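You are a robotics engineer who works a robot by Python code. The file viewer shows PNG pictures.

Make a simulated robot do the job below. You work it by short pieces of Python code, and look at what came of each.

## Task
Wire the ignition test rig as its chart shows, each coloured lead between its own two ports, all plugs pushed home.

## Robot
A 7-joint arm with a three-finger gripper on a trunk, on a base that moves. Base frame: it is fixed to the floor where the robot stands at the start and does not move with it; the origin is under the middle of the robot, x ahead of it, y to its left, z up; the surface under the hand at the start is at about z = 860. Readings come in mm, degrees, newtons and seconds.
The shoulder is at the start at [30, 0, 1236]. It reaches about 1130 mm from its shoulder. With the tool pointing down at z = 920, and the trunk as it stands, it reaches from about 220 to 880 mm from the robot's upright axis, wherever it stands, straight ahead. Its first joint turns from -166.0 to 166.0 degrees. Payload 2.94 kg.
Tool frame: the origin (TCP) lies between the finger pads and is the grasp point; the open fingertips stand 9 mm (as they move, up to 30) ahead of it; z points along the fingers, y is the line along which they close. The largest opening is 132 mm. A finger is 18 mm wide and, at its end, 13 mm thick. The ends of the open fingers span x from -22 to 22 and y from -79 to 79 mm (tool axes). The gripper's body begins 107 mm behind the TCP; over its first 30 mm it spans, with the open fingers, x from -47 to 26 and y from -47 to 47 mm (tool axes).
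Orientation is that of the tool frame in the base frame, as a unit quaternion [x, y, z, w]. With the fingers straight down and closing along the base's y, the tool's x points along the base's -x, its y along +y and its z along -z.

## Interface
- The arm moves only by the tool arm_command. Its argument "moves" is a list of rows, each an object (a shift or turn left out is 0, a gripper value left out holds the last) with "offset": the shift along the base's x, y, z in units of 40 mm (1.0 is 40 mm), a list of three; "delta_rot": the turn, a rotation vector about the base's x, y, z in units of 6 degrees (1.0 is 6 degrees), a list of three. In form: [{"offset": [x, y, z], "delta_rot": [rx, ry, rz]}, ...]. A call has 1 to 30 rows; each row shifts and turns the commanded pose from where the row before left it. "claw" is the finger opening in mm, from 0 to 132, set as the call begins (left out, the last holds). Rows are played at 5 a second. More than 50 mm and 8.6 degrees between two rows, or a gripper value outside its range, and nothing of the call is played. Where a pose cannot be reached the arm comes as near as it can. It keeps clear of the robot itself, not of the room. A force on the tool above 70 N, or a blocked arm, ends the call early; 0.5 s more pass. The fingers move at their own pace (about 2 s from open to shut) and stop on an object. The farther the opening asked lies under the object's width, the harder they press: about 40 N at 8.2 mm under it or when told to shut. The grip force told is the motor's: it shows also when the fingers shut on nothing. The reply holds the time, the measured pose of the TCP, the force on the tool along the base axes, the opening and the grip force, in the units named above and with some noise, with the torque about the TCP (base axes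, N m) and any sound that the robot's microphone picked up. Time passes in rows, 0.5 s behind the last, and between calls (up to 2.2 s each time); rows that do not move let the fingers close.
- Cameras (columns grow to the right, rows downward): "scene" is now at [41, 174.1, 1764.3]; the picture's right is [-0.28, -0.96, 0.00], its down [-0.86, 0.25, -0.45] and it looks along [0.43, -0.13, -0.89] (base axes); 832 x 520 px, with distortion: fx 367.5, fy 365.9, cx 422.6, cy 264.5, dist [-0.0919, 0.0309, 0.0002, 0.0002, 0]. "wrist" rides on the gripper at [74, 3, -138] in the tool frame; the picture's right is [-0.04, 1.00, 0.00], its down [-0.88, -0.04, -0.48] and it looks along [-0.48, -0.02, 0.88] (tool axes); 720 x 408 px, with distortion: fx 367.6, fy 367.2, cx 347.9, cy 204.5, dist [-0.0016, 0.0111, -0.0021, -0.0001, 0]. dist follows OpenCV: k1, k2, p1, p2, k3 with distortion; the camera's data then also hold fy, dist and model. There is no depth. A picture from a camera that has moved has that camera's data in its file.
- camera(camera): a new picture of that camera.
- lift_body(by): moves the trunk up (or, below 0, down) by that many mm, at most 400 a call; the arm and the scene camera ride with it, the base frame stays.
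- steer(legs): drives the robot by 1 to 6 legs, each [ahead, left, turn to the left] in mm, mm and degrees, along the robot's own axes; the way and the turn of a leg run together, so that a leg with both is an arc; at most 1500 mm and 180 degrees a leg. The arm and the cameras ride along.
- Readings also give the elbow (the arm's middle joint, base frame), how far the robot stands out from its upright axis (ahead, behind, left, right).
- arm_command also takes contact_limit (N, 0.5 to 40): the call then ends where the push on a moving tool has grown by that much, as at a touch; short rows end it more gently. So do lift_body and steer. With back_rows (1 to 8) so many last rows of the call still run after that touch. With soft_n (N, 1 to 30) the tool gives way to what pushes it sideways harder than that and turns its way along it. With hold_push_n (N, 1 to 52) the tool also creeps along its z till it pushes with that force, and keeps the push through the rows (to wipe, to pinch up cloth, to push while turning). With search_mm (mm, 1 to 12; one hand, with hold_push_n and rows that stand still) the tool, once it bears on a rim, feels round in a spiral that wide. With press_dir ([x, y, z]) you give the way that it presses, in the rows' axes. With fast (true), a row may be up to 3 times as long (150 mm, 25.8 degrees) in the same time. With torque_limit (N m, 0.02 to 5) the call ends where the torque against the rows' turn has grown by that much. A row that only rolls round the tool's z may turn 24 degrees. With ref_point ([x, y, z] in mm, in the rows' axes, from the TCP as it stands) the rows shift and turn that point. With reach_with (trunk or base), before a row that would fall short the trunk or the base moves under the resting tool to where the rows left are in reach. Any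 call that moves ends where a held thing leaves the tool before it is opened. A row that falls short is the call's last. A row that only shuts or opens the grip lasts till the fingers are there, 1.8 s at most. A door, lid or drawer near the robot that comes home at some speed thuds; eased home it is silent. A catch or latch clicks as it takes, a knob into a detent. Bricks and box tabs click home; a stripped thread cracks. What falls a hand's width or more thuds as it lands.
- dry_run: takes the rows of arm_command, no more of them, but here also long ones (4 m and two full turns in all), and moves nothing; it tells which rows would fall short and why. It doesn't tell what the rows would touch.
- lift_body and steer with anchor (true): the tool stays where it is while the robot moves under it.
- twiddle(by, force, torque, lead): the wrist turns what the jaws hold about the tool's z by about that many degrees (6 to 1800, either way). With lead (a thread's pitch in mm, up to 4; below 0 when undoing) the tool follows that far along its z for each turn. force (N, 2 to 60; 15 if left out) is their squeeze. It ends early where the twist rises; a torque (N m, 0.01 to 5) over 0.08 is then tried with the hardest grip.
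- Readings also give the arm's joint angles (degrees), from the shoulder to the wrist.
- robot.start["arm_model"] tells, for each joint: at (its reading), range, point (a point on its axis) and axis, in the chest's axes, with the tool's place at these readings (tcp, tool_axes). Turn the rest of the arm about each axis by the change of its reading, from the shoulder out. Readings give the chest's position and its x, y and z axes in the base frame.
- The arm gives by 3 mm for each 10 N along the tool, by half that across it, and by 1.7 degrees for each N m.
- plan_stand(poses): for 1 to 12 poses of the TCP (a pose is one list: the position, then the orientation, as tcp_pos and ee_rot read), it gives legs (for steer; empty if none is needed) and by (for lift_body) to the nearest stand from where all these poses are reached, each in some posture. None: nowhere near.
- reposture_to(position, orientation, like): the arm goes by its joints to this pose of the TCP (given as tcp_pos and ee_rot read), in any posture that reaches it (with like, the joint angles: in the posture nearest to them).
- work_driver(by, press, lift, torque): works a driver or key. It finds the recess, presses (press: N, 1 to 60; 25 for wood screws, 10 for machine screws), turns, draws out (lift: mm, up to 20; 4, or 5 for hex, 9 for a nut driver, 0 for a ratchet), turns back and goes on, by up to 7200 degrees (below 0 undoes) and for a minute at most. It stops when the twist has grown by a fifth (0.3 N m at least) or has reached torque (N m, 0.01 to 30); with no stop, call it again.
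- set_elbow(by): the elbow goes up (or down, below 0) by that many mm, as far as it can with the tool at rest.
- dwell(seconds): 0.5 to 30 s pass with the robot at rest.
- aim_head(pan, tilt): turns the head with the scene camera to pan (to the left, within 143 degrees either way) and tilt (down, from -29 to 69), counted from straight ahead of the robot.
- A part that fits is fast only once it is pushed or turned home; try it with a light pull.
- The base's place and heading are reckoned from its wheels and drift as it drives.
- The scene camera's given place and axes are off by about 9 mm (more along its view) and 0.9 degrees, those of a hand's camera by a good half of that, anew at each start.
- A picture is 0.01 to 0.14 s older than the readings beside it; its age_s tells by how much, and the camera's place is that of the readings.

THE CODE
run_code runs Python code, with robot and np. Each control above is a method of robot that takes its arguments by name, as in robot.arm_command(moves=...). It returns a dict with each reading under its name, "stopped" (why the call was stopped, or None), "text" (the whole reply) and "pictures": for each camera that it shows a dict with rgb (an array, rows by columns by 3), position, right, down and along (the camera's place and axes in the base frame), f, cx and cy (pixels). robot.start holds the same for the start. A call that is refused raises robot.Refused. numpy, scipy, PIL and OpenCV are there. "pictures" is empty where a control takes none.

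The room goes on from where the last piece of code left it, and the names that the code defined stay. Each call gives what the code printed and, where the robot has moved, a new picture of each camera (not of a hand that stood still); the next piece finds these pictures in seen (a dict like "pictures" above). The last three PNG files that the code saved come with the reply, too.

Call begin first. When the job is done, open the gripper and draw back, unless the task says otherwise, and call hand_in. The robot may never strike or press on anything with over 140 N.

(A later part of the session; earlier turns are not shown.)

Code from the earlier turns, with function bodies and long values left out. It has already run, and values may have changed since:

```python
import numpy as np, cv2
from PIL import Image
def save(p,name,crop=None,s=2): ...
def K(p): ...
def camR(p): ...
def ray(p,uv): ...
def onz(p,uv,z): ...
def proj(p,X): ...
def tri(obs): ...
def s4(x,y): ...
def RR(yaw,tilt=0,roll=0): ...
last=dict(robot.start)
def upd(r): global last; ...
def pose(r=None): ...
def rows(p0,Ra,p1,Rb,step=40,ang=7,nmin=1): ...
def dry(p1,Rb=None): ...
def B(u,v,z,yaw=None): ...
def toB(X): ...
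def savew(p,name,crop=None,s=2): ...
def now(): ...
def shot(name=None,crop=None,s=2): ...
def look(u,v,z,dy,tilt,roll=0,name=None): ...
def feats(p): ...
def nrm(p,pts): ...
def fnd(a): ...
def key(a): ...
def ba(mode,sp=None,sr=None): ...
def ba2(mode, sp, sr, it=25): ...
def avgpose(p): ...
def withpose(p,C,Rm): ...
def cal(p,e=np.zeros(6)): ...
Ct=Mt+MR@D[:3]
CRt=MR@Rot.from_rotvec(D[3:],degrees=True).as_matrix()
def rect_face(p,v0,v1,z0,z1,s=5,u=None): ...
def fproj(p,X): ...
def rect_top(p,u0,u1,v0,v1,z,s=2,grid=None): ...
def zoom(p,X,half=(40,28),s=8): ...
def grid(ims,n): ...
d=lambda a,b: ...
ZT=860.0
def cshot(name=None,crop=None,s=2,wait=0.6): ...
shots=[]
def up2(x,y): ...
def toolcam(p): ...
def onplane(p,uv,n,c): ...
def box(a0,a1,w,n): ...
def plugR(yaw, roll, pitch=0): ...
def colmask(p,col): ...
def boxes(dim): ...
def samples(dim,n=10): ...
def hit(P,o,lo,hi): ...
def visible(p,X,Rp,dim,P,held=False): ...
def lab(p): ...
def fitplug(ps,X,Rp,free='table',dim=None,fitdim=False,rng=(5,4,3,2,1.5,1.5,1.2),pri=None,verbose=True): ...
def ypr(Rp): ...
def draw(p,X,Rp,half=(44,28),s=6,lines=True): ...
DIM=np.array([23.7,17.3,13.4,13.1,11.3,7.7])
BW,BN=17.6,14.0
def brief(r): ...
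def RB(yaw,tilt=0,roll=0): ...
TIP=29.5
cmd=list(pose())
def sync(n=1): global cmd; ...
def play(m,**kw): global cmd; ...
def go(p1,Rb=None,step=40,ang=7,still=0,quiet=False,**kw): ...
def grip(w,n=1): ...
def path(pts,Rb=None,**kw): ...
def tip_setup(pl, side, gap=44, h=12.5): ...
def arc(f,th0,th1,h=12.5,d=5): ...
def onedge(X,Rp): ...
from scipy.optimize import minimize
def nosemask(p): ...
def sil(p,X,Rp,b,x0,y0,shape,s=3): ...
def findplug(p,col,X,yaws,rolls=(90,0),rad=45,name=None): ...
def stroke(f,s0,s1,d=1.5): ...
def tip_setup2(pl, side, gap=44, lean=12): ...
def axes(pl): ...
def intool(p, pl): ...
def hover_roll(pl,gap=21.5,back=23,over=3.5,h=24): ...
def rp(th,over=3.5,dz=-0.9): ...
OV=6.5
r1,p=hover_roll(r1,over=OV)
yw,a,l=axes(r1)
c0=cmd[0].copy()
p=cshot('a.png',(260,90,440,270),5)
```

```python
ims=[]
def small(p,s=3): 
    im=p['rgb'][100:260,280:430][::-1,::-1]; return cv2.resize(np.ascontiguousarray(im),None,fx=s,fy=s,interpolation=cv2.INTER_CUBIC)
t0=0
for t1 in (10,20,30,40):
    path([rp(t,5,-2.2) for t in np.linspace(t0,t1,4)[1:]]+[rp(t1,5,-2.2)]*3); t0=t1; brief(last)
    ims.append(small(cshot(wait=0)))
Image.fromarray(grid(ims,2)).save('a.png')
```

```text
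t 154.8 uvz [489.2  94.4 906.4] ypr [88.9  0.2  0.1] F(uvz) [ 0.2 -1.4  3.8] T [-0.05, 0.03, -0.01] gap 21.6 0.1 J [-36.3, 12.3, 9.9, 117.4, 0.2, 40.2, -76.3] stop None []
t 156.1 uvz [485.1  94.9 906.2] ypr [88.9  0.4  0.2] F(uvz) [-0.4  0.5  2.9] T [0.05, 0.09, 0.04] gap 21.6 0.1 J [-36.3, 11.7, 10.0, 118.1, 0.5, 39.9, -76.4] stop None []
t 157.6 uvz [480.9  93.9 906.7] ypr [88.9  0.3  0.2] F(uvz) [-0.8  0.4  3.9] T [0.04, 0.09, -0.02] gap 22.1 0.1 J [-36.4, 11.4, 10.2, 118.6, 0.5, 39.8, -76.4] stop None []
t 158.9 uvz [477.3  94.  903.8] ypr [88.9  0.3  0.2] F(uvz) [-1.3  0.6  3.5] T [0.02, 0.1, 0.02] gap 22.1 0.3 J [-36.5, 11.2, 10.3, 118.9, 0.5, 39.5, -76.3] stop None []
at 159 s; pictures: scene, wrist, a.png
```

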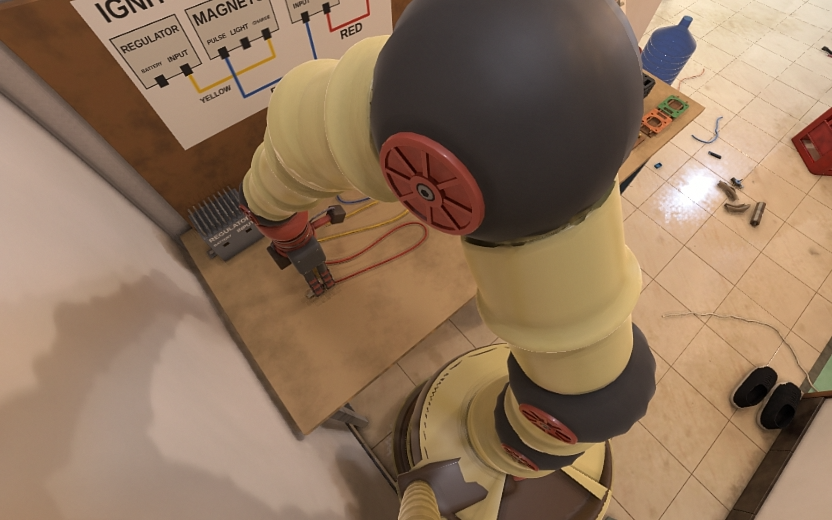

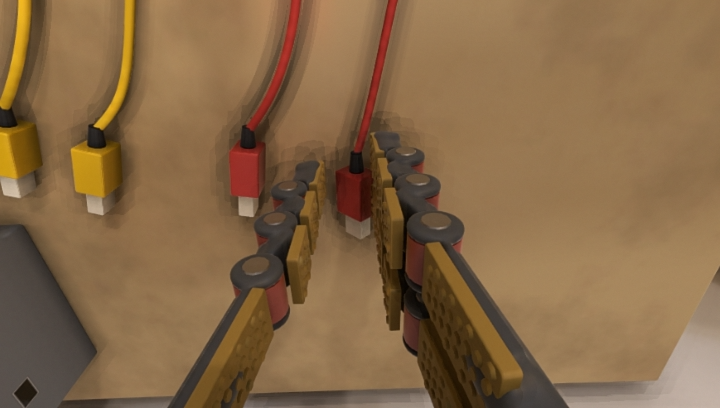

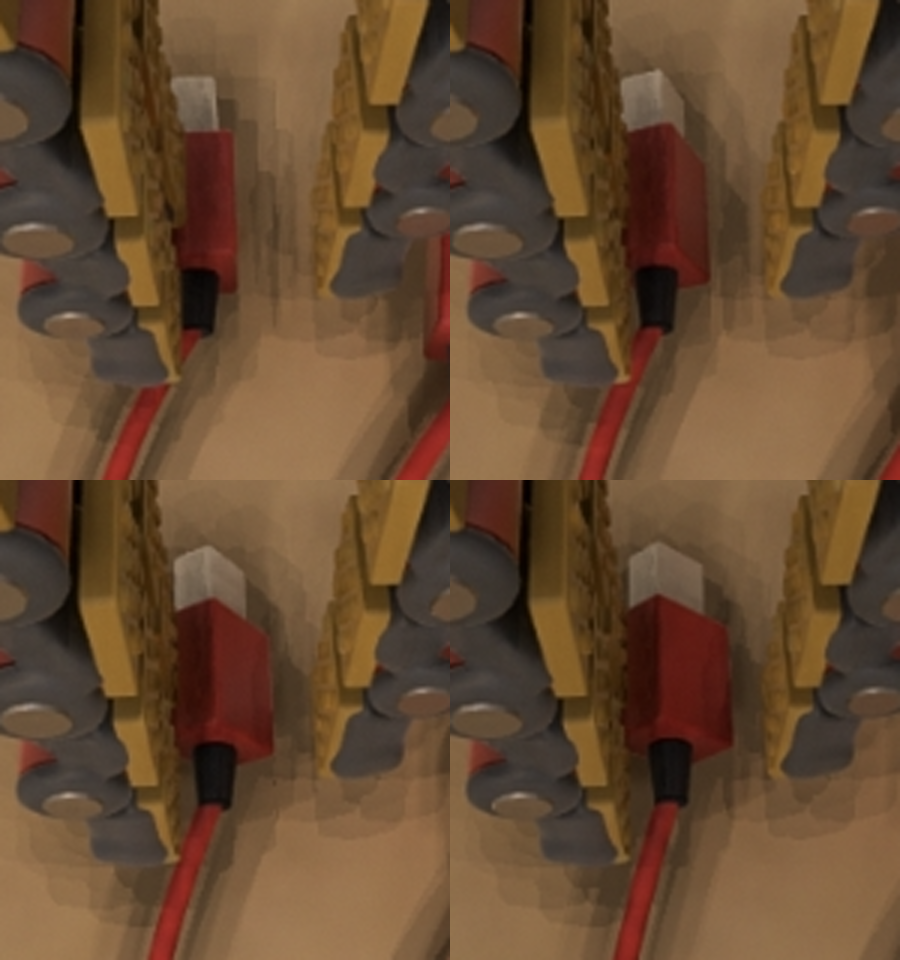

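```python
ims=[]
for t1 in (47,54,61,68):
    path([rp(t,5,-2.2) for t in np.linspace(t0,t1,4)[1:]]+[rp(t1,5,-2.2)]*3); t0=t1; brief(last)
    ims.append(small(cshot(wait=0)))
    if last['mean force'][2]<0.8: break
Image.fromarray(grid(ims,2)).save('a.png')
```

```text
t 160.2 uvz [477.3  94.7 902.7] ypr [88.9  0.3  0. ] F(uvz) [ 0.1 -0.1 -0.2] T [0.02, 0.0, 0.0] gap 22.1 0.0 J [-36.7, 11.1, 10.5, 119.2, 0.3, 39.0, -76.0] stop None []
at 160 s; pictures: scene, wrist, a.png
```

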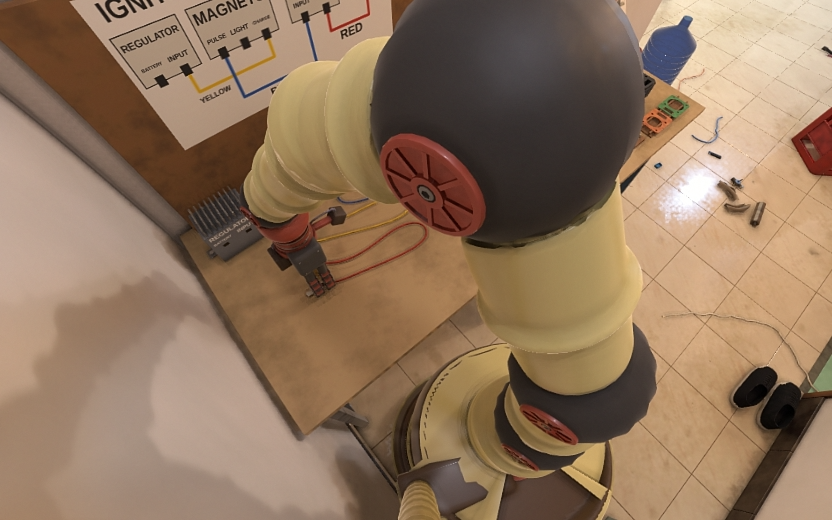

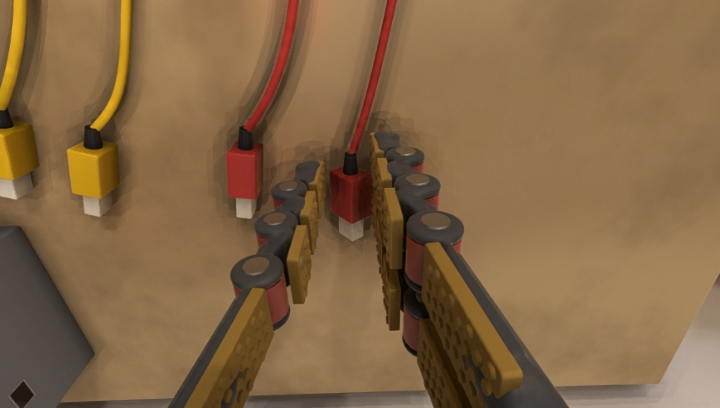

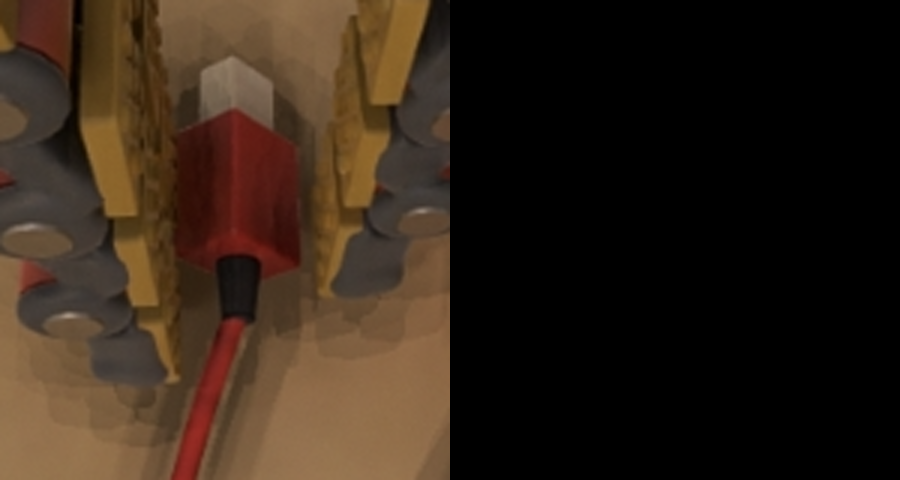

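```python
def fitroll(p,guess_y,guess_th,yw,back=23):
    best=None
    for th in guess_th:
        X=p['tcp']+p['R']@np.array([-back,guess_y,0]); t=np.radians(th); X[2]=ZT+(BW*np.cos(t)+BN*np.sin(t))/2-.2
        pl=fitplug([p],X,plugR(yw,90-th),'all',pri=onedge,rng=(3,2,1.5,1.2),verbose=False)
        x,Rr=intool(p,pl); print('  guess',th,'in tool',x,'ypr',ypr(pl[1]))
    return pl
pl=fitroll(shots[-1],2,(40,50),yw)
ims=[]
for k in range(4):
    path([cmd[0]+[0,0,-.5],cmd[0]+[0,0,-1]]+[cmd[0]+[0,0,-1]]*3); brief(last)
    ims.append(small(cshot(wait=0)))
Image.fromarray(grid(ims,2)).save('a.png')
```

```text
guess 40 in tool [-24.36   0.86  34.2 ] ypr [86.55  0.5  47.79]
  guess 50 in tool [-23.47   1.11  32.96] ypr [84.76  4.67 37.11]
t 161.3 uvz [477.   94.6 902.6] ypr [88.9  0.3  0. ] F(uvz) [-0.1 -0.1 -0.2] T [-0.04, -0.01, 0.02] gap 22.1 0.1 J [-36.7, 11.1, 10.5, 119.2, 0.3, 38.9, -75.9] stop None []
t 162.4 uvz [477.1  94.3 901.3] ypr [88.9  0.3  0. ] F(uvz) [0.4 0.1 0.6] T [-0.01, 0.04, -0.01] gap 22.1 0.3 J [-36.7, 11.2, 10.6, 119.2, 0.3, 38.8, -75.9] stop None []
t 163.6 uvz [477.1  92.9 899.5] ypr [88.9  0.3  0. ] F(uvz) [ 0.2  0.  -0.1] T [0.03, -0.01, -0.02] gap 22.1 0.0 J [-36.6, 11.2, 10.7, 119.2, 0.3, 38.6, -76.0] stop None []
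t 164.7 uvz [476.4  94.3 900.6] ypr [88.9  0.3  0. ] F(uvz) [ 0.1  0.  -0. ] T [-0.02, 0.0, -0.04] gap 22.1 0.1 J [-36.6, 11.5, 10.8, 119.4, 0.3, 38.1, -76.0] stop None []
at 165 s; pictures: scene, wrist, a.png
```

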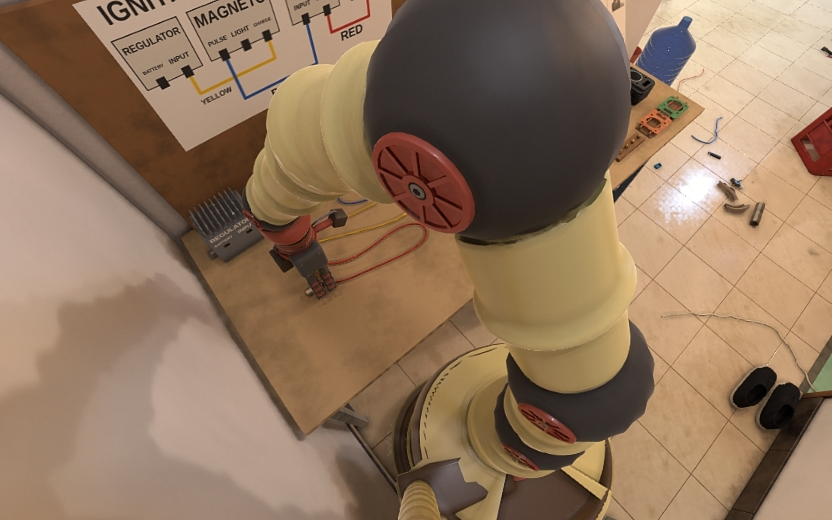

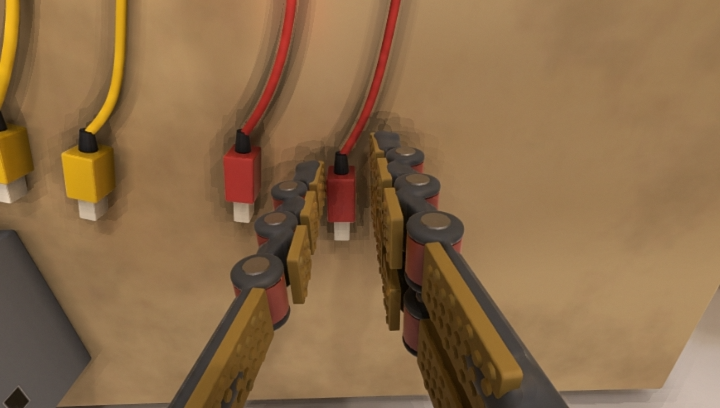

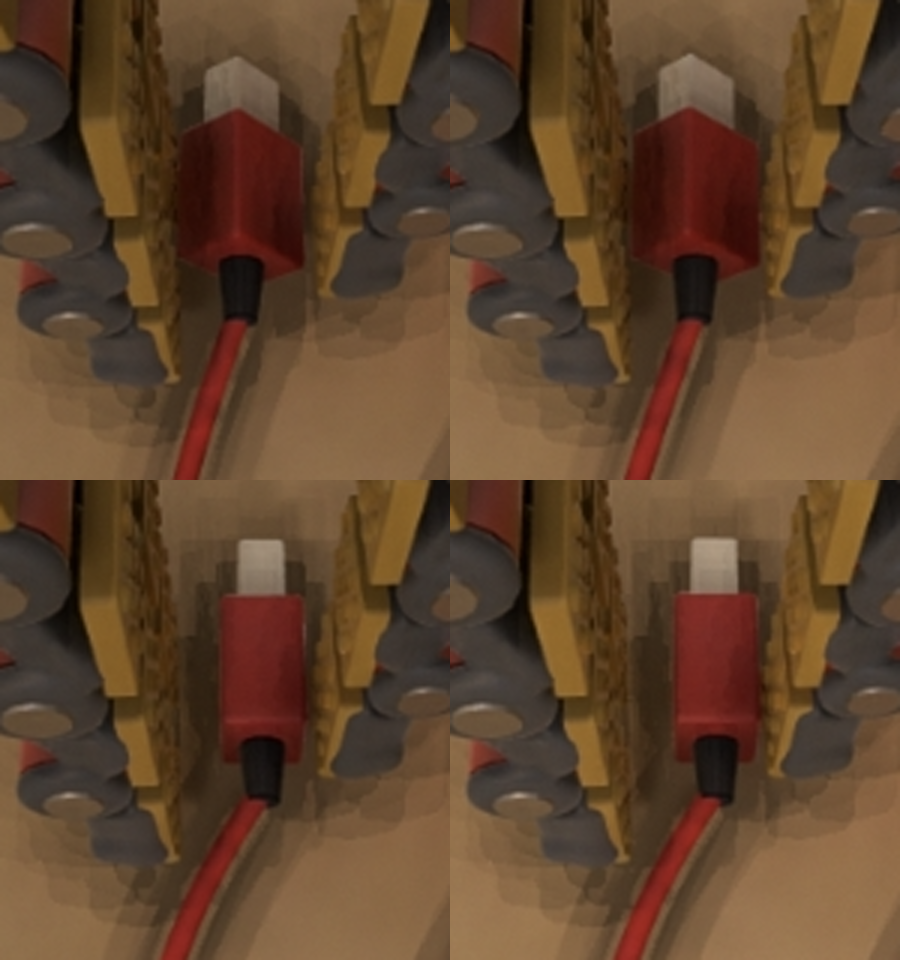

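```python
def scanroll(p,yw,back=23,ths=range(0,91,10),ys=range(-4,13,2)):
    # coarse silhouette search within the gap between the fingers, then edge fit
    A=colmask(p,COL).astype(float)*2-1; N=nosemask(p)*1.4-.4
    x0,y0,x1,y1=300,130,400,260; up=lambda m:cv2.resize(m[y0:y1,x0:x1].astype(np.float32),None,fx=3,fy=3)
    A=up(A);N=up(N); g=p['gap']/2; tc=toolcam(p); occ=np.zeros(A.shape,bool)
    for lo,hi in [([-22,g,-70],[22,g+20,29]),([-9,-g-20,-70],[9,-g,29])]:
        V=np.array([[x,y,z] for x in(lo[0],hi[0]) for y in(lo[1],hi[1]) for z in(lo[2],hi[2])],float)
        q=(fproj(tc,V)-[x0,y0]+.5)*3-.5; m=np.zeros(A.shape,np.uint8); cv2.fillConvexPoly(m,cv2.convexHull(np.round(q).astype(np.int32)),1); occ|=m>0
    A[occ]=0;N[occ]=0; res=[]
    for th in ths:
        def mk(x):
            X=p['tcp']+p['R']@np.array([-back+x[0],x[1],30]); t=np.radians(th); X[2]=ZT+(BW*np.cos(t)+BN*np.sin(t))/2-.2
            return X,plugR(yw+x[2],90-th)
        def f(x):
            X1,Rp=mk(x); b,nb=boxes(DIM); mb=sil(p,X1,Rp,b,x0,y0,A.shape); mn=sil(p,X1,Rp,nb,x0,y0,A.shape)&~mb
            return -(A[mb].sum()+N[mn].sum())
        y=min(ys,key=lambda y:f([0,y,0]))
        s=minimize(f,[0,y,0],method='Nelder-Mead',options=dict(initial_simplex=[[0,y,0],[2,y,0],[0,y+1,0],[0,y,4]],xatol=.2,fatol=2))
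        res.append((s.fun,th,mk(s.x)))
    res.sort(key=lambda t:t[0])
    return fitplug([p],*res[0][2],'all',pri=onedge,rng=(2,1.5,1.2),verbose=False)
COL='red'; ims=[]
for p in shots[-10:-1]:
    pl=scanroll(p,yw); x,Rr=intool(p,pl); e=ypr(pl[1])
    cor=x+Rr@np.array([-10,BW/2,-BN/2]); 
    print('uvz',toB(pl[0]),'in tool',x,'ypr',e,'top-left corner',cor,'tip h',(p['position']-p['R']@Ct)[2]-TIP-ZT)
    ims.append(draw(p,*pl,half=(40,50),s=4))
Image.fromarray(grid(ims,5)).save('a.png')
```

```text
uvz [480.41 120.24 866.82] in tool [-25.86  11.62  40.29] ypr [88.15  1.62 -0.14] top-left corner [-16.14  20.5   47.57] tip h 17.43327972870611
uvz [480.19 120.26 866.9 ] in tool [-25.59   9.96  39.85] ypr [88.19  1.21 -0.66] top-left corner [-15.84  18.8   47.14] tip h 17.171034358747875
uvz [474.56 121.57 866.95] in tool [-26.68  10.93  40.09] ypr [87.47 -1.35 -0.99] top-left corner [-16.69  19.84  46.96] tip h 17.435142092669935
uvz [474.79 121.44 866.78] in tool [-26.98   6.66  39.22] ypr [96.09 -0.38 -0.  ] top-left corner [-15.89  14.12  46.13] tip h 16.382678283466703
uvz [476.52 118.78 868.99] in tool [-24.46   1.86  35.42] ypr [90.43 -0.99 93.25] top-left corner [-14.51   8.13  26.04] tip h 14.73403509159084
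uvz [477.36 122.25 866.93] in tool [-27.05   0.74  36.63] ypr [91.9  -0.67 -0.81] top-left corner [-16.5   8.9  43.6] tip h 14.015119499761568
uvz [477.62 120.82 867.08] in tool [-26.24   0.07  35.89] ypr [91.85 -0.73  1.84] top-left corner [-15.69   8.55  42.46] tip h 13.516875583040246
uvz [478.28 118.21 869.6 ] in tool [-23.56  -0.72  31.45] ypr [86.51  0.68 22.08] top-left corner [-14.05  10.46  34.73] tip h 11.517910282457706
uvz [480.9  115.41 868.67] in tool [-22.07  -3.15  31.14] ypr [86.83  0.42 90.66] top-left corner [-12.3    4.12  22.3 ] tip h 10.315394298665524
at 165 s; pictures: a.png
```

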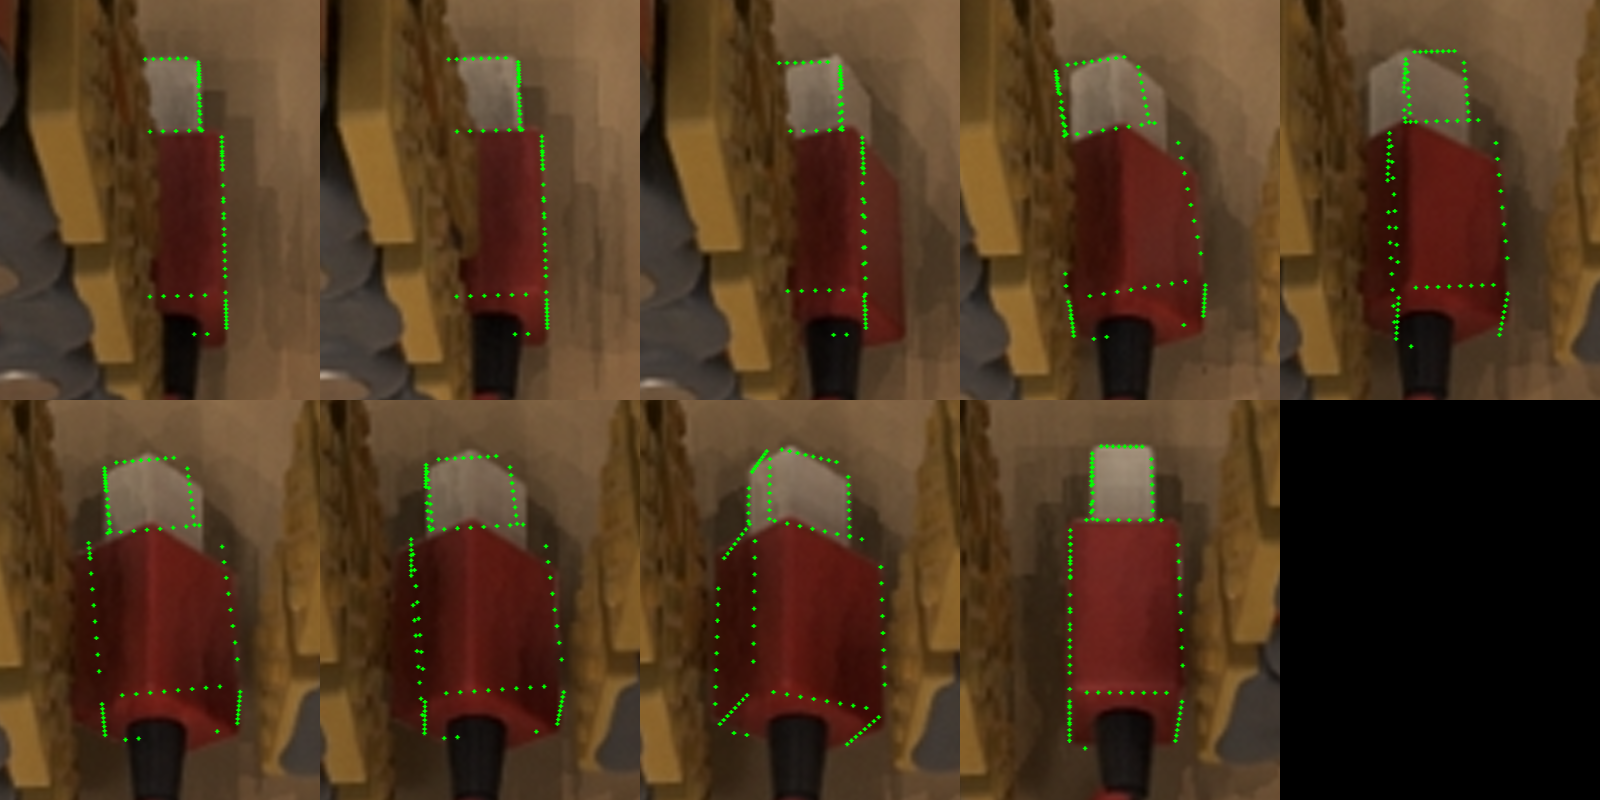

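```python
go(cmd[0]+[0,0,35],step=8,quiet=True)
p=cshot(); r1=findplug(p,'red',B(481,104,868),range(60,130,10),rolls=(90,))
G=11.5
grip(G,2); brief(last)
def hover_roll(pl,gap,back=22,over=6,h=24):
    yw,a,l=axes(pl); ty=gap/2+over-7
    t=pl[0]-a*back-l*ty; t[2]=ZT+h+TIP
    go(t+[0,0,15],RB(yw),quiet=True); go(t,step=10,still=2,quiet=True)
    p=cshot(); pl2=fitplug([p],*pl,free='table',rng=(3,2,1.5,1.2)); x,Rr=intool(p,pl2)
    d=p['R']@np.array([x[0]+back,x[1]-ty,0]); d[2]=0
    print('in tool',x,'corr',toB(d))
    if 0.4<np.linalg.norm(d)<3: go(cmd[0]+d,still=2,quiet=True)
    return pl2,p
r1,p=hover_roll(r1,G)
yw,a,l=axes(r1); c0=cmd[0].copy(); c0[2]=ZT+TIP
ims=[small(p)]
path([c0+[0,0,z] for z in (22,20,19,18,17,16,15.6,15.6,15.6)]); brief(last)
path([rp(t,5.5,-2) for t in range(4,41,4)]+[rp(40,5.5,-2)]*3); brief(last); ims.append(small(cshot(wait=0)))
P=lambda s,z:c0+l*s+np.array([0,0,z])
path([P(14,15.2),P(15.5,15.2),P(17,15.1),P(18.5,15),P(20,14.8)]+[P(20,14.8)]*3); brief(last); ims.append(small(cshot(wait=0)))
Image.fromarray(grid(ims,3)).save('a.png')
```

```text
[(-386, 90)]
fit [481.02 116.44 868.6 ] ypr [86.76 -0.   90.  ] n 115 med 0.07 
t 167.6 uvz [476.5  95.  932.4] ypr [88.9  0.2  0.1] F(uvz) [0.1 0.3 0.2] T [0.03, 0.02, 0.0] gap 12.1 0.1 J [-36.8, 9.2, 9.1, 118.7, 0.2, 42.8, -75.8] stop None []
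fit [481.71 116.22 868.6 ] ypr [86.16  0.   90.  ] n 61 med 0.07 
in tool [-22.56   4.6   44.39] corr [0.18 0.55 0.  ]
t 172.3 uvz [482.3  95.2 906.1] ypr [86.8 -0.2 -0.1] F(uvz) [-0.2 -0.2  1.2] T [0.0, 0.01, 0.03] gap 12.1 0.4 J [-36.7, 11.7, 10.7, 118.0, -0.3, 39.4, -73.4] stop None []
t 175.0 uvz [472.5  96.  905.9] ypr [86.7 -0.2 -0.3] F(uvz) [ 0.5 -0.2  1.3] T [0.02, -0.04, 0.0] gap 12.1 0.0 J [-37.2, 10.4, 11.1, 119.5, -0.4, 38.7, -72.7] stop None []
t 176.7 uvz [466.3  96.6 907.2] ypr [86.7 -0.2 -0.4] F(uvz) [ 2.  -0.   3.6] T [0.06, -0.14, 0.02] gap 12.1 0.6 J [-37.4, 9.5, 11.3, 120.5, -0.5, 38.1, -72.5] stop None []
at 177 s; pictures: scene, wrist, a.png
```

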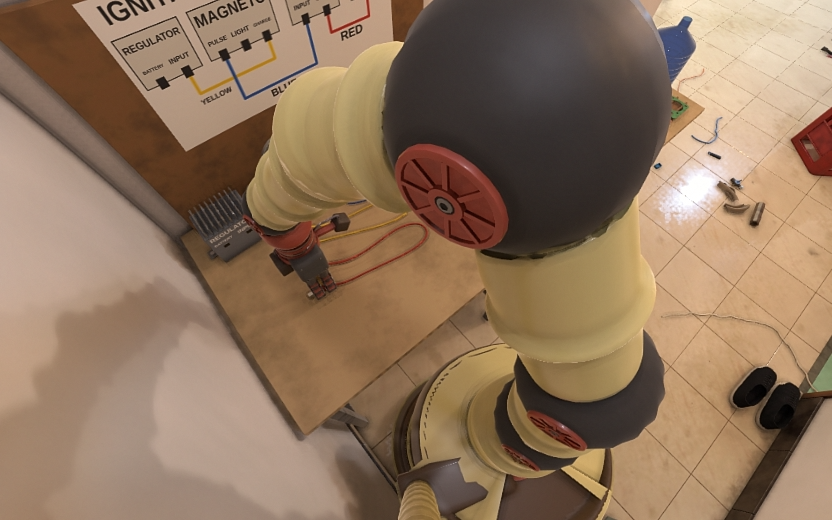

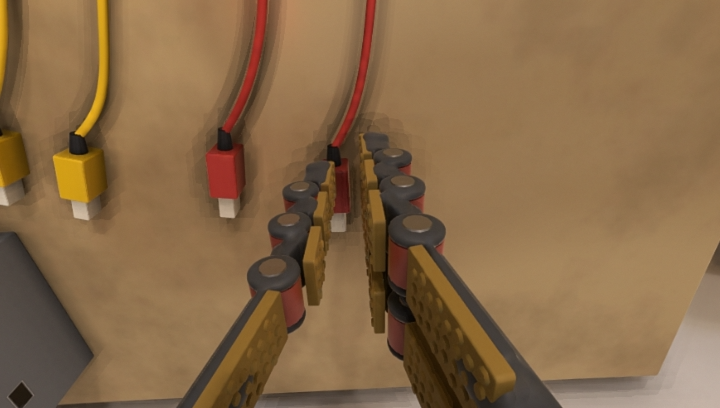

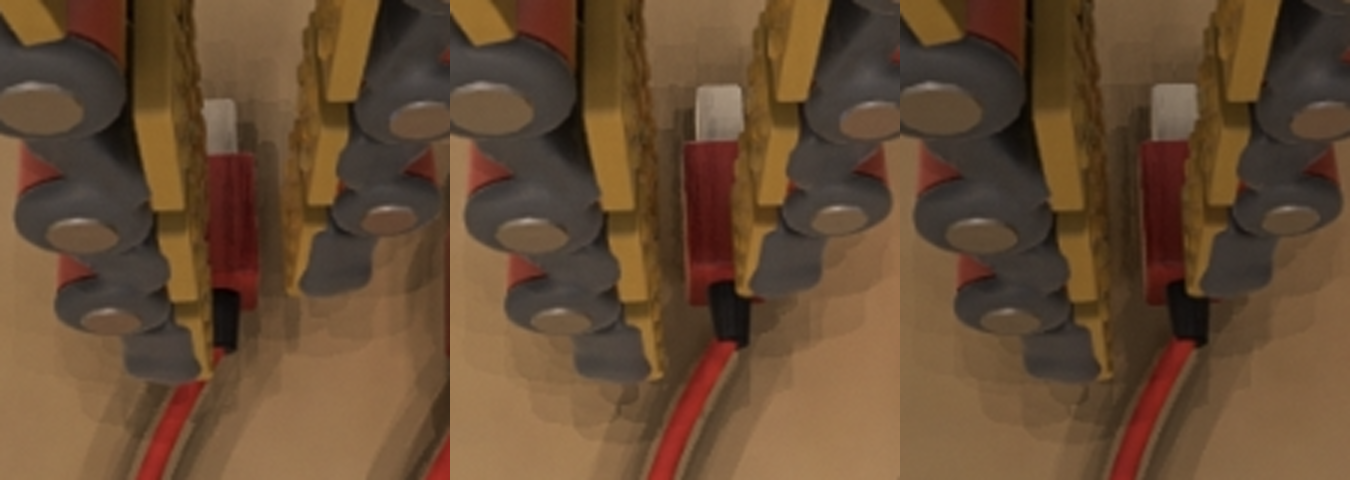

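```python
def tipz():
    p=cshot(wait=0.5); return (p['position']-p['R']@Ct)[2]-ZT-TIP,p
go(cmd[0]+[0,0,30],step=6,quiet=True)
grip(30,2)
go(B(474,96,935),still=1,quiet=True)
p=cshot(); r1=findplug(p,'red',B(474,104,868),range(60,130,10),rolls=(90,))
yw,a,l=axes(r1); ims=[]
for ov in (11,8,6.5,5,4,3,2,1):
    t=r1[0]-a*22-l*(15+ov-7); t[2]=ZT+TIP+21
    go(t,RB(yw),step=10,still=1,quiet=True)
    go(t+[0,0,-5.5],step=1,still=4,quiet=True); F=toB(last['mean force'])
    h,p=tipz()
    r1=fitplug([p],*r1,rng=(3,2,1.5,1.2),verbose=False); x,_=intool(p,r1)
    print('asked',ov,'overlap',(x[1]+7-last['finger_gap']/2).round(1),'tip h',h.round(1),'F',F,'gap',last['finger_gap'],'plug',toB(r1[0]))
    ims.append(small(p))
    go(t,step=2,quiet=True)
Image.fromarray(grid(ims,4)).save('a.png')
```

```text
[(-389, 90)]
fit [474.66 115.31 868.6 ] ypr [87.84  0.   90.  ] n 131 med 0.07 
asked 11 overlap 12.7 tip h 17.0 F [-0.39 -1.39  4.23] gap 29.9 plug [473.64 115.35 868.6 ]
asked 8 overlap 7.4 tip h 17.6 F [-1.51  0.25  6.61] gap 29.9 plug [473.79 115.85 868.6 ]
asked 6.5 overlap 5.1 tip h 17.2 F [-1.01 -1.54  5.89] gap 29.9 plug [474.78 116.36 868.6 ]
asked 5 overlap 5.1 tip h 17.5 F [-0.21 -1.28  3.67] gap 29.6 plug [473.74 116.76 868.6 ]
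asked 4 overlap 3.6 tip h 17.6 F [-0.84 -1.76  5.92] gap 29.6 plug [473.81 116.14 868.6 ]
asked 3 overlap 2.9 tip h 17.8 F [-1.06 -1.18  5.81] gap 29.6 plug [474.43 116.08 868.6 ]
asked 2 overlap 2.5 tip h 17.1 F [-0.88  2.26  6.17] gap 29.6 plug [474.48 116.24 868.6 ]
asked 1 overlap 1.1 tip h 17.3 F [-1.38  0.08  4.14] gap 29.6 plug [474.87 116.17 868.6 ]
at 214 s; pictures: scene, wrist, a.png
```

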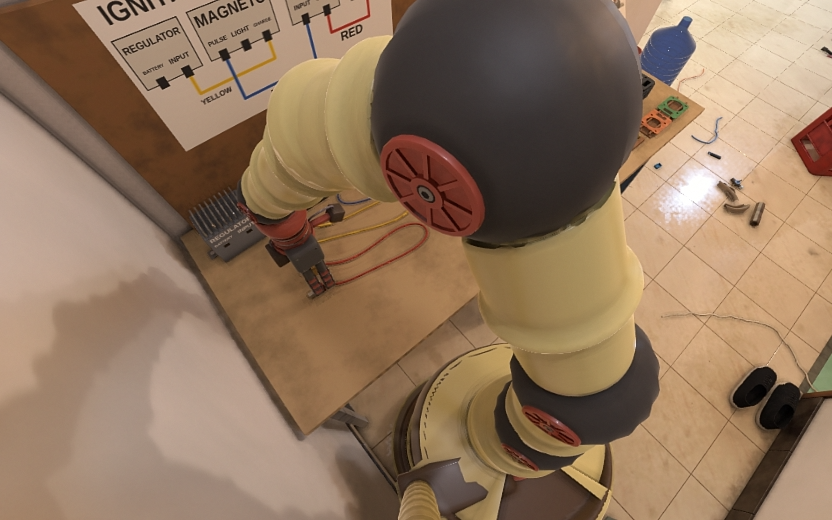

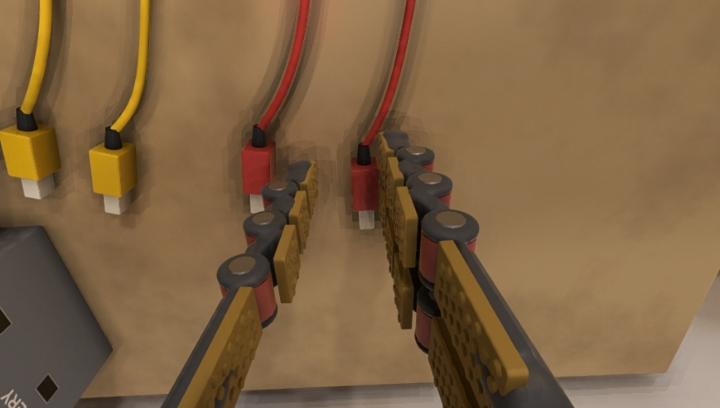

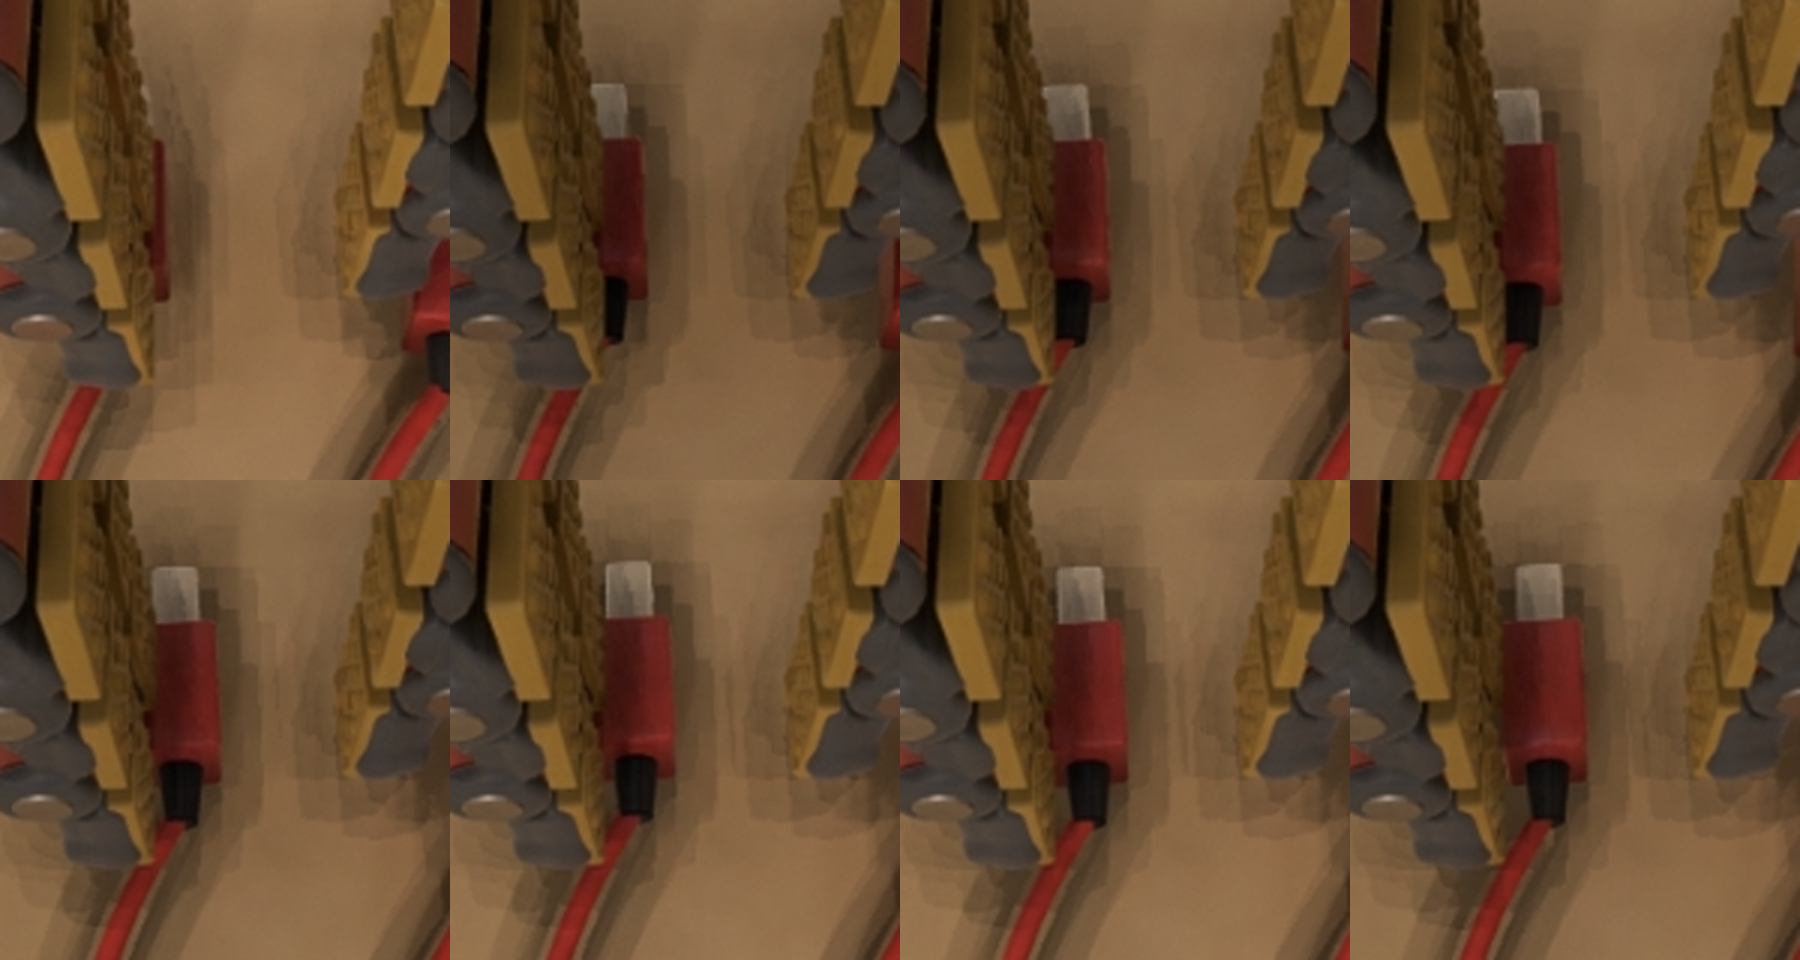

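```python
def press(F=4.5,maxd=5):
    d=0
    while d<maxd:
        f=toB(last.get('mean force',last['force']))[2]
        if f>=F: break
        s=0.8 if f<1 else max(0.3,min(0.8,(F+.5-f)/3.3)); d+=s
        path([cmd[0]+[0,0,-s]]*4)
    brief(last); return toB(last['mean force'])[2]
def lean_hover(pl,gap,al,back=22,d=4,h=21):
    yw,a,l=axes(pl); Rt=RB(yw,0,al); e=Rt@np.array([0,gap/2,TIP])
    t=pl[0]-a*back+l*(7-d); t[2]=ZT+h
    go(t-e+[0,0,20],Rt,quiet=True); go(t-e,step=7,still=2,quiet=True)
    p=cshot(); pl2=fitplug([p],*pl,free='table',rng=(3,2,1.5,1.2))
    tcp=p['position']-p['R']@Ct; edge=tcp+p['R']@np.array([0,last['finger_gap']/2,TIP])
    t2=pl2[0]-a*back+l*(7-d); dd=t2-edge; dd[2]=0; print('corr',toB(dd),'edge h',edge[2]-ZT)
    if 0.5<np.linalg.norm(dd)<3: go(cmd[0]+dd,still=2,quiet=True)
    return pl2,p
go(cmd[0]+[0,0,20],step=6,quiet=True)
grip(22,2)
r1,p=lean_hover(r1,22,25); ims=[small(p)]
yw,a,l=axes(r1)
path([cmd[0]+[0,0,-z] for z in (1,2,3,3,3,3)])
F0=press(4)
c0=cmd[0].copy()
def rq(th,d=4,rel=0.0):
    t=np.radians(th); return c0+l*(d-d*np.cos(t)+BW*np.sin(t))+np.array([0,0,BW*np.cos(t)+d*np.sin(t)-BW+rel])
path([rq(t) for t in range(3,22,3)]+[rq(21)]*3); brief(last); ims.append(small(cshot(wait=0)))
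path([rq(t) for t in range(24,37,3)]+[rq(36)]*3); brief(last); ims.append(small(cshot(wait=0)))
Image.fromarray(grid(ims,3)).save('a.png')
```

```text
fit [473.99 115.63 868.6 ] ypr [89.58  0.   90.  ] n 122 med 0.12 
corr [-0.01  1.2   0.  ] edge h 21.4095590659432
t 225.8 uvz [494.1  95.4 898.2] ypr [89.1  0.  25.1] F(uvz) [-0.2 -1.4  4.4] T [-0.05, 0.08, 0.03] gap 22.2 0.7 J [-33.7, 27.3, 8.8, 99.9, 5.1, 68.6, -81.8] stop None []
t 227.9 uvz [488.8  95.1 898.4] ypr [88.9  0.  25.1] F(uvz) [-0.5 -0.1  4.1] T [-0.05, 0.08, 0.0] gap 22.2 0.5 J [-33.8, 26.5, 9.1, 100.8, 5.2, 68.0, -81.7] stop None []
t 229.6 uvz [481.7  94.4 898.4] ypr [88.9  0.1 25.2] F(uvz) [-1.9  1.1  4.4] T [0.0, 0.19, 0.0] gap 22.5 1.3 J [-33.8, 26.1, 9.4, 101.6, 5.4, 67.6, -81.8] stop None []
at 230 s; pictures: scene, wrist, a.png
```

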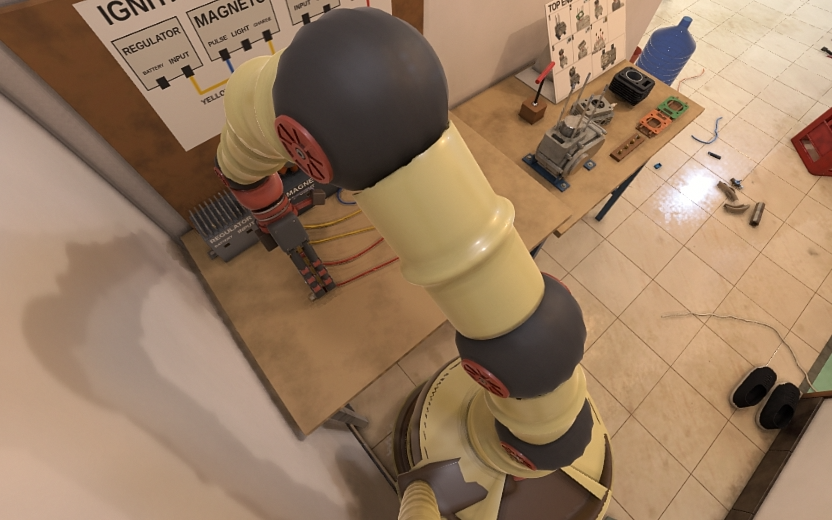

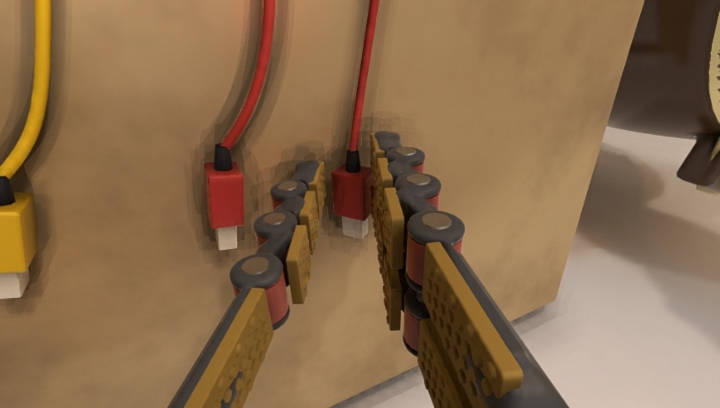

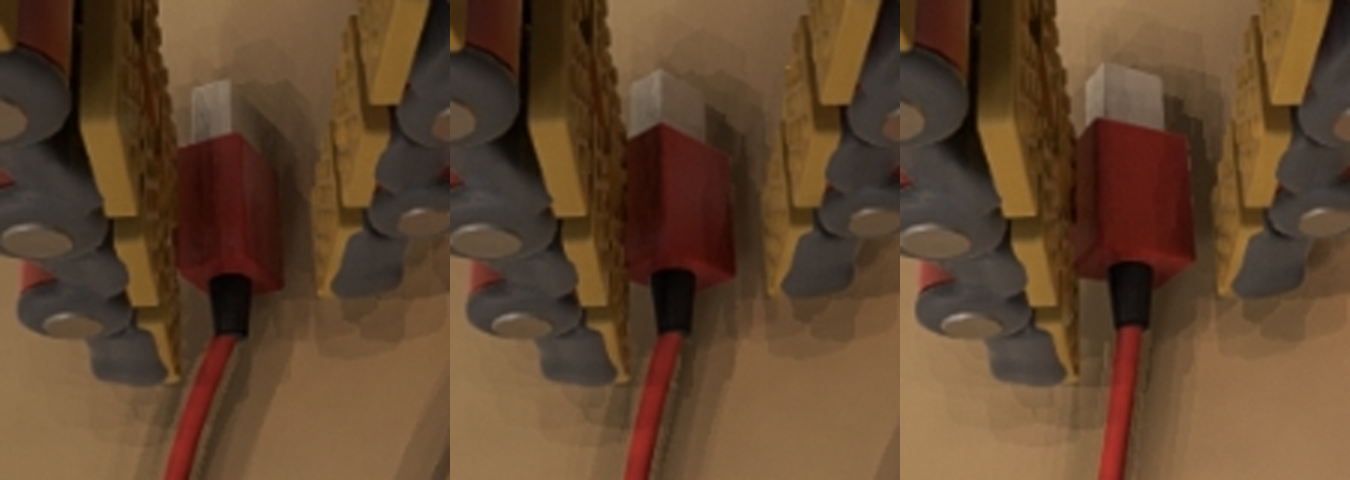

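```python
grip(16.5,4); brief(last); ims=[small(cshot(wait=0),5)]
Image.fromarray(grid(ims,1)).save('a.png')
```

```text
t 231.2 uvz [481.9  93.9 896.2] ypr [88.8 -0.3 25.1] F(uvz) [-1.4  1.6  4.4] T [0.01, 0.0, -0.01] gap 17.2 2.4 J [-33.8, 26.0, 9.5, 101.8, 5.1, 67.3, -81.5] stop None []
at 231 s; pictures: scene, wrist, a.png
```

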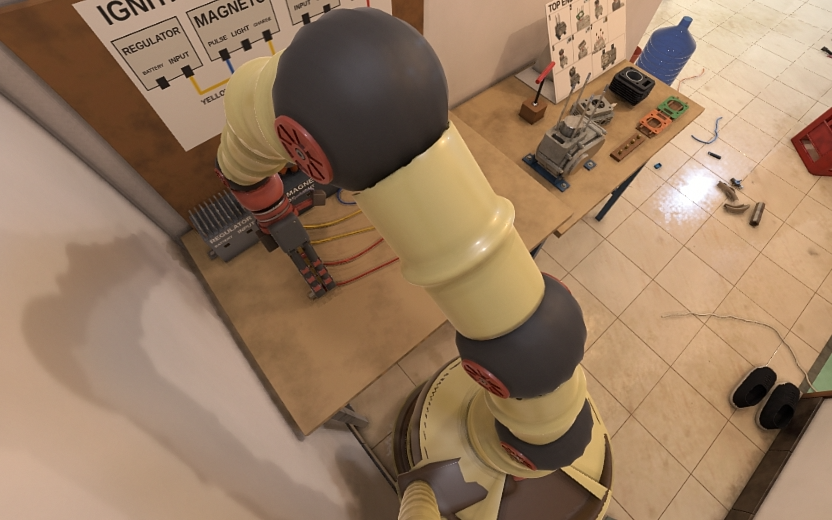

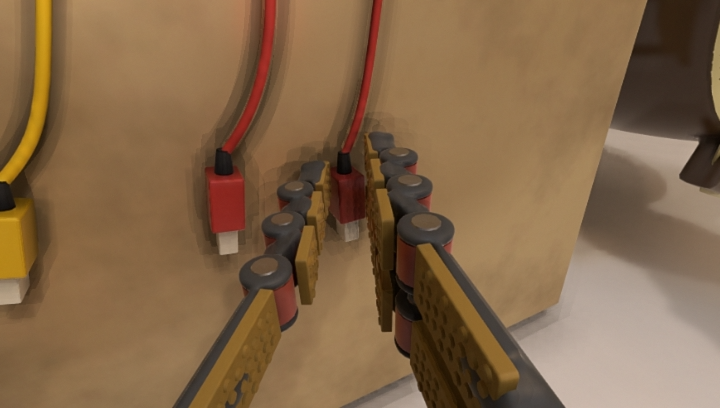

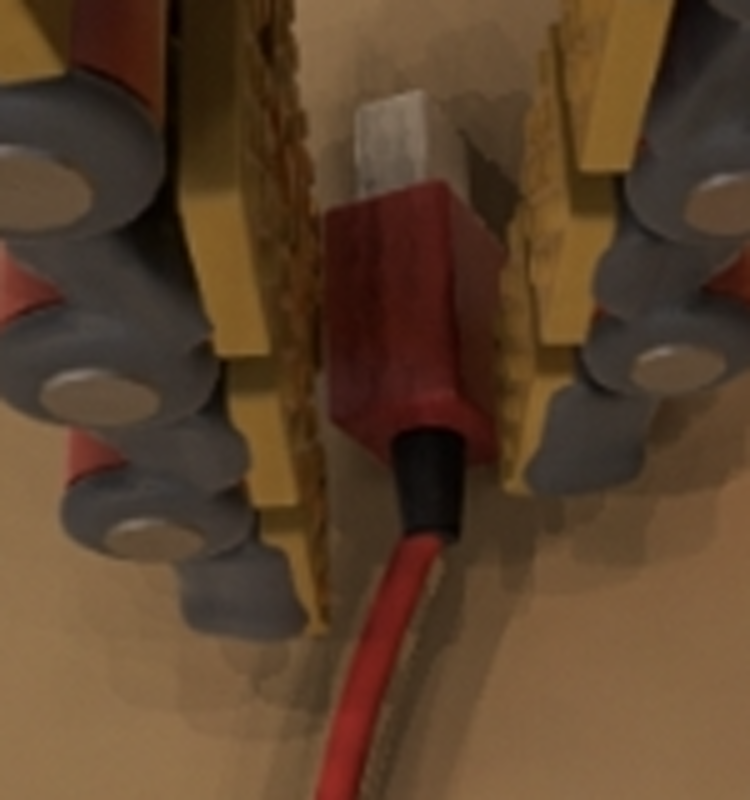

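```python
grip(24,2)
go(cmd[0]-pose()[1][:,2]*25,step=6,quiet=True)
go(cmd[0]+[0,0,10],RB(yw),quiet=True,still=1)
p=cshot(); r1=findplug(p,'red',B(470,104,868),range(60,130,10),rolls=(90,))
grip(20.3,2); brief(last)
r1,p=lean_hover(r1,20.3,25,d=4.5); ims=[small(p)]
yw,a,l=axes(r1)
path([cmd[0]+[0,0,-z] for z in (1,2,3,3,3,3)])
F0=press(3.3)
c0=cmd[0].copy()
path([rq(t,4.5) for t in range(3,28,3)]+[rq(27,4.5)]*3); brief(last); ims.append(small(cshot(wait=0)))
path([rq(t,4.5) for t in range(29,36,2)]+[rq(35,4.5)]*3); brief(last); ims.append(small(cshot(wait=0)))
path([rq(t,4.5) for t in range(37,42,2)]+[rq(41,4.5)]*3); brief(last); ims.append(small(cshot(wait=0)))
Image.fromarray(grid(ims,4)).save('a.png')
```

```text
[(-310, 90)]
fit [530.29 101.7  868.6 ] ypr [76.82 -0.   90.  ] n 63 med 0.07 
t 236.9 uvz [492.6  93.6 927.3] ypr [89.5  0.1  0.2] F(uvz) [ 0.1 -0.   0.2] T [-0.01, 0.02, 0.01] gap 20.8 0.0 J [-36.1, 10.0, 11.9, 114.9, 0.4, 43.2, -77.2] stop None []
fit [530.41 102.82 868.6 ] ypr [80.28 -0.   90.  ] n 124 med 0.1 
corr [-0.64 -1.3   0.  ] edge h 21.786446043897627
t 245.4 uvz [544.2  75.2 898.3] ypr [76.5  0.4 25.1] F(uvz) [0.5 0.9 4. ] T [0.08, 0.11, -0.05] gap 20.8 1.1 J [-28.8, 31.4, 8.4, 92.8, 8.7, 71.2, -75.9] stop None []
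t 247.9 uvz [536.7  76.3 898.9] ypr [76.6  0.4 25.1] F(uvz) [-1.  -0.8  2.9] T [-0.01, 0.07, 0.05] gap 20.8 0.3 J [-29.1, 30.5, 8.7, 93.9, 8.7, 70.7, -75.7] stop None []
t 249.4 uvz [534.8  77.5 898. ] ypr [76.7  0.5 25.3] F(uvz) [-1.2  0.7  3.6] T [0.08, 0.12, 0.01] gap 20.8 1.1 J [-29.1, 30.3, 8.9, 94.3, 8.9, 70.3, -75.9] stop None []
t 250.7 uvz [532.   76.5 897. ] ypr [76.5  0.2 25.2] F(uvz) [-1.   0.1  1.9] T [0.06, 0.08, 0.01] gap 20.8 0.3 J [-29.1, 30.0, 9.1, 94.7, 8.8, 70.0, -75.8] stop None []
at 251 s; pictures: scene, wrist, a.png
```

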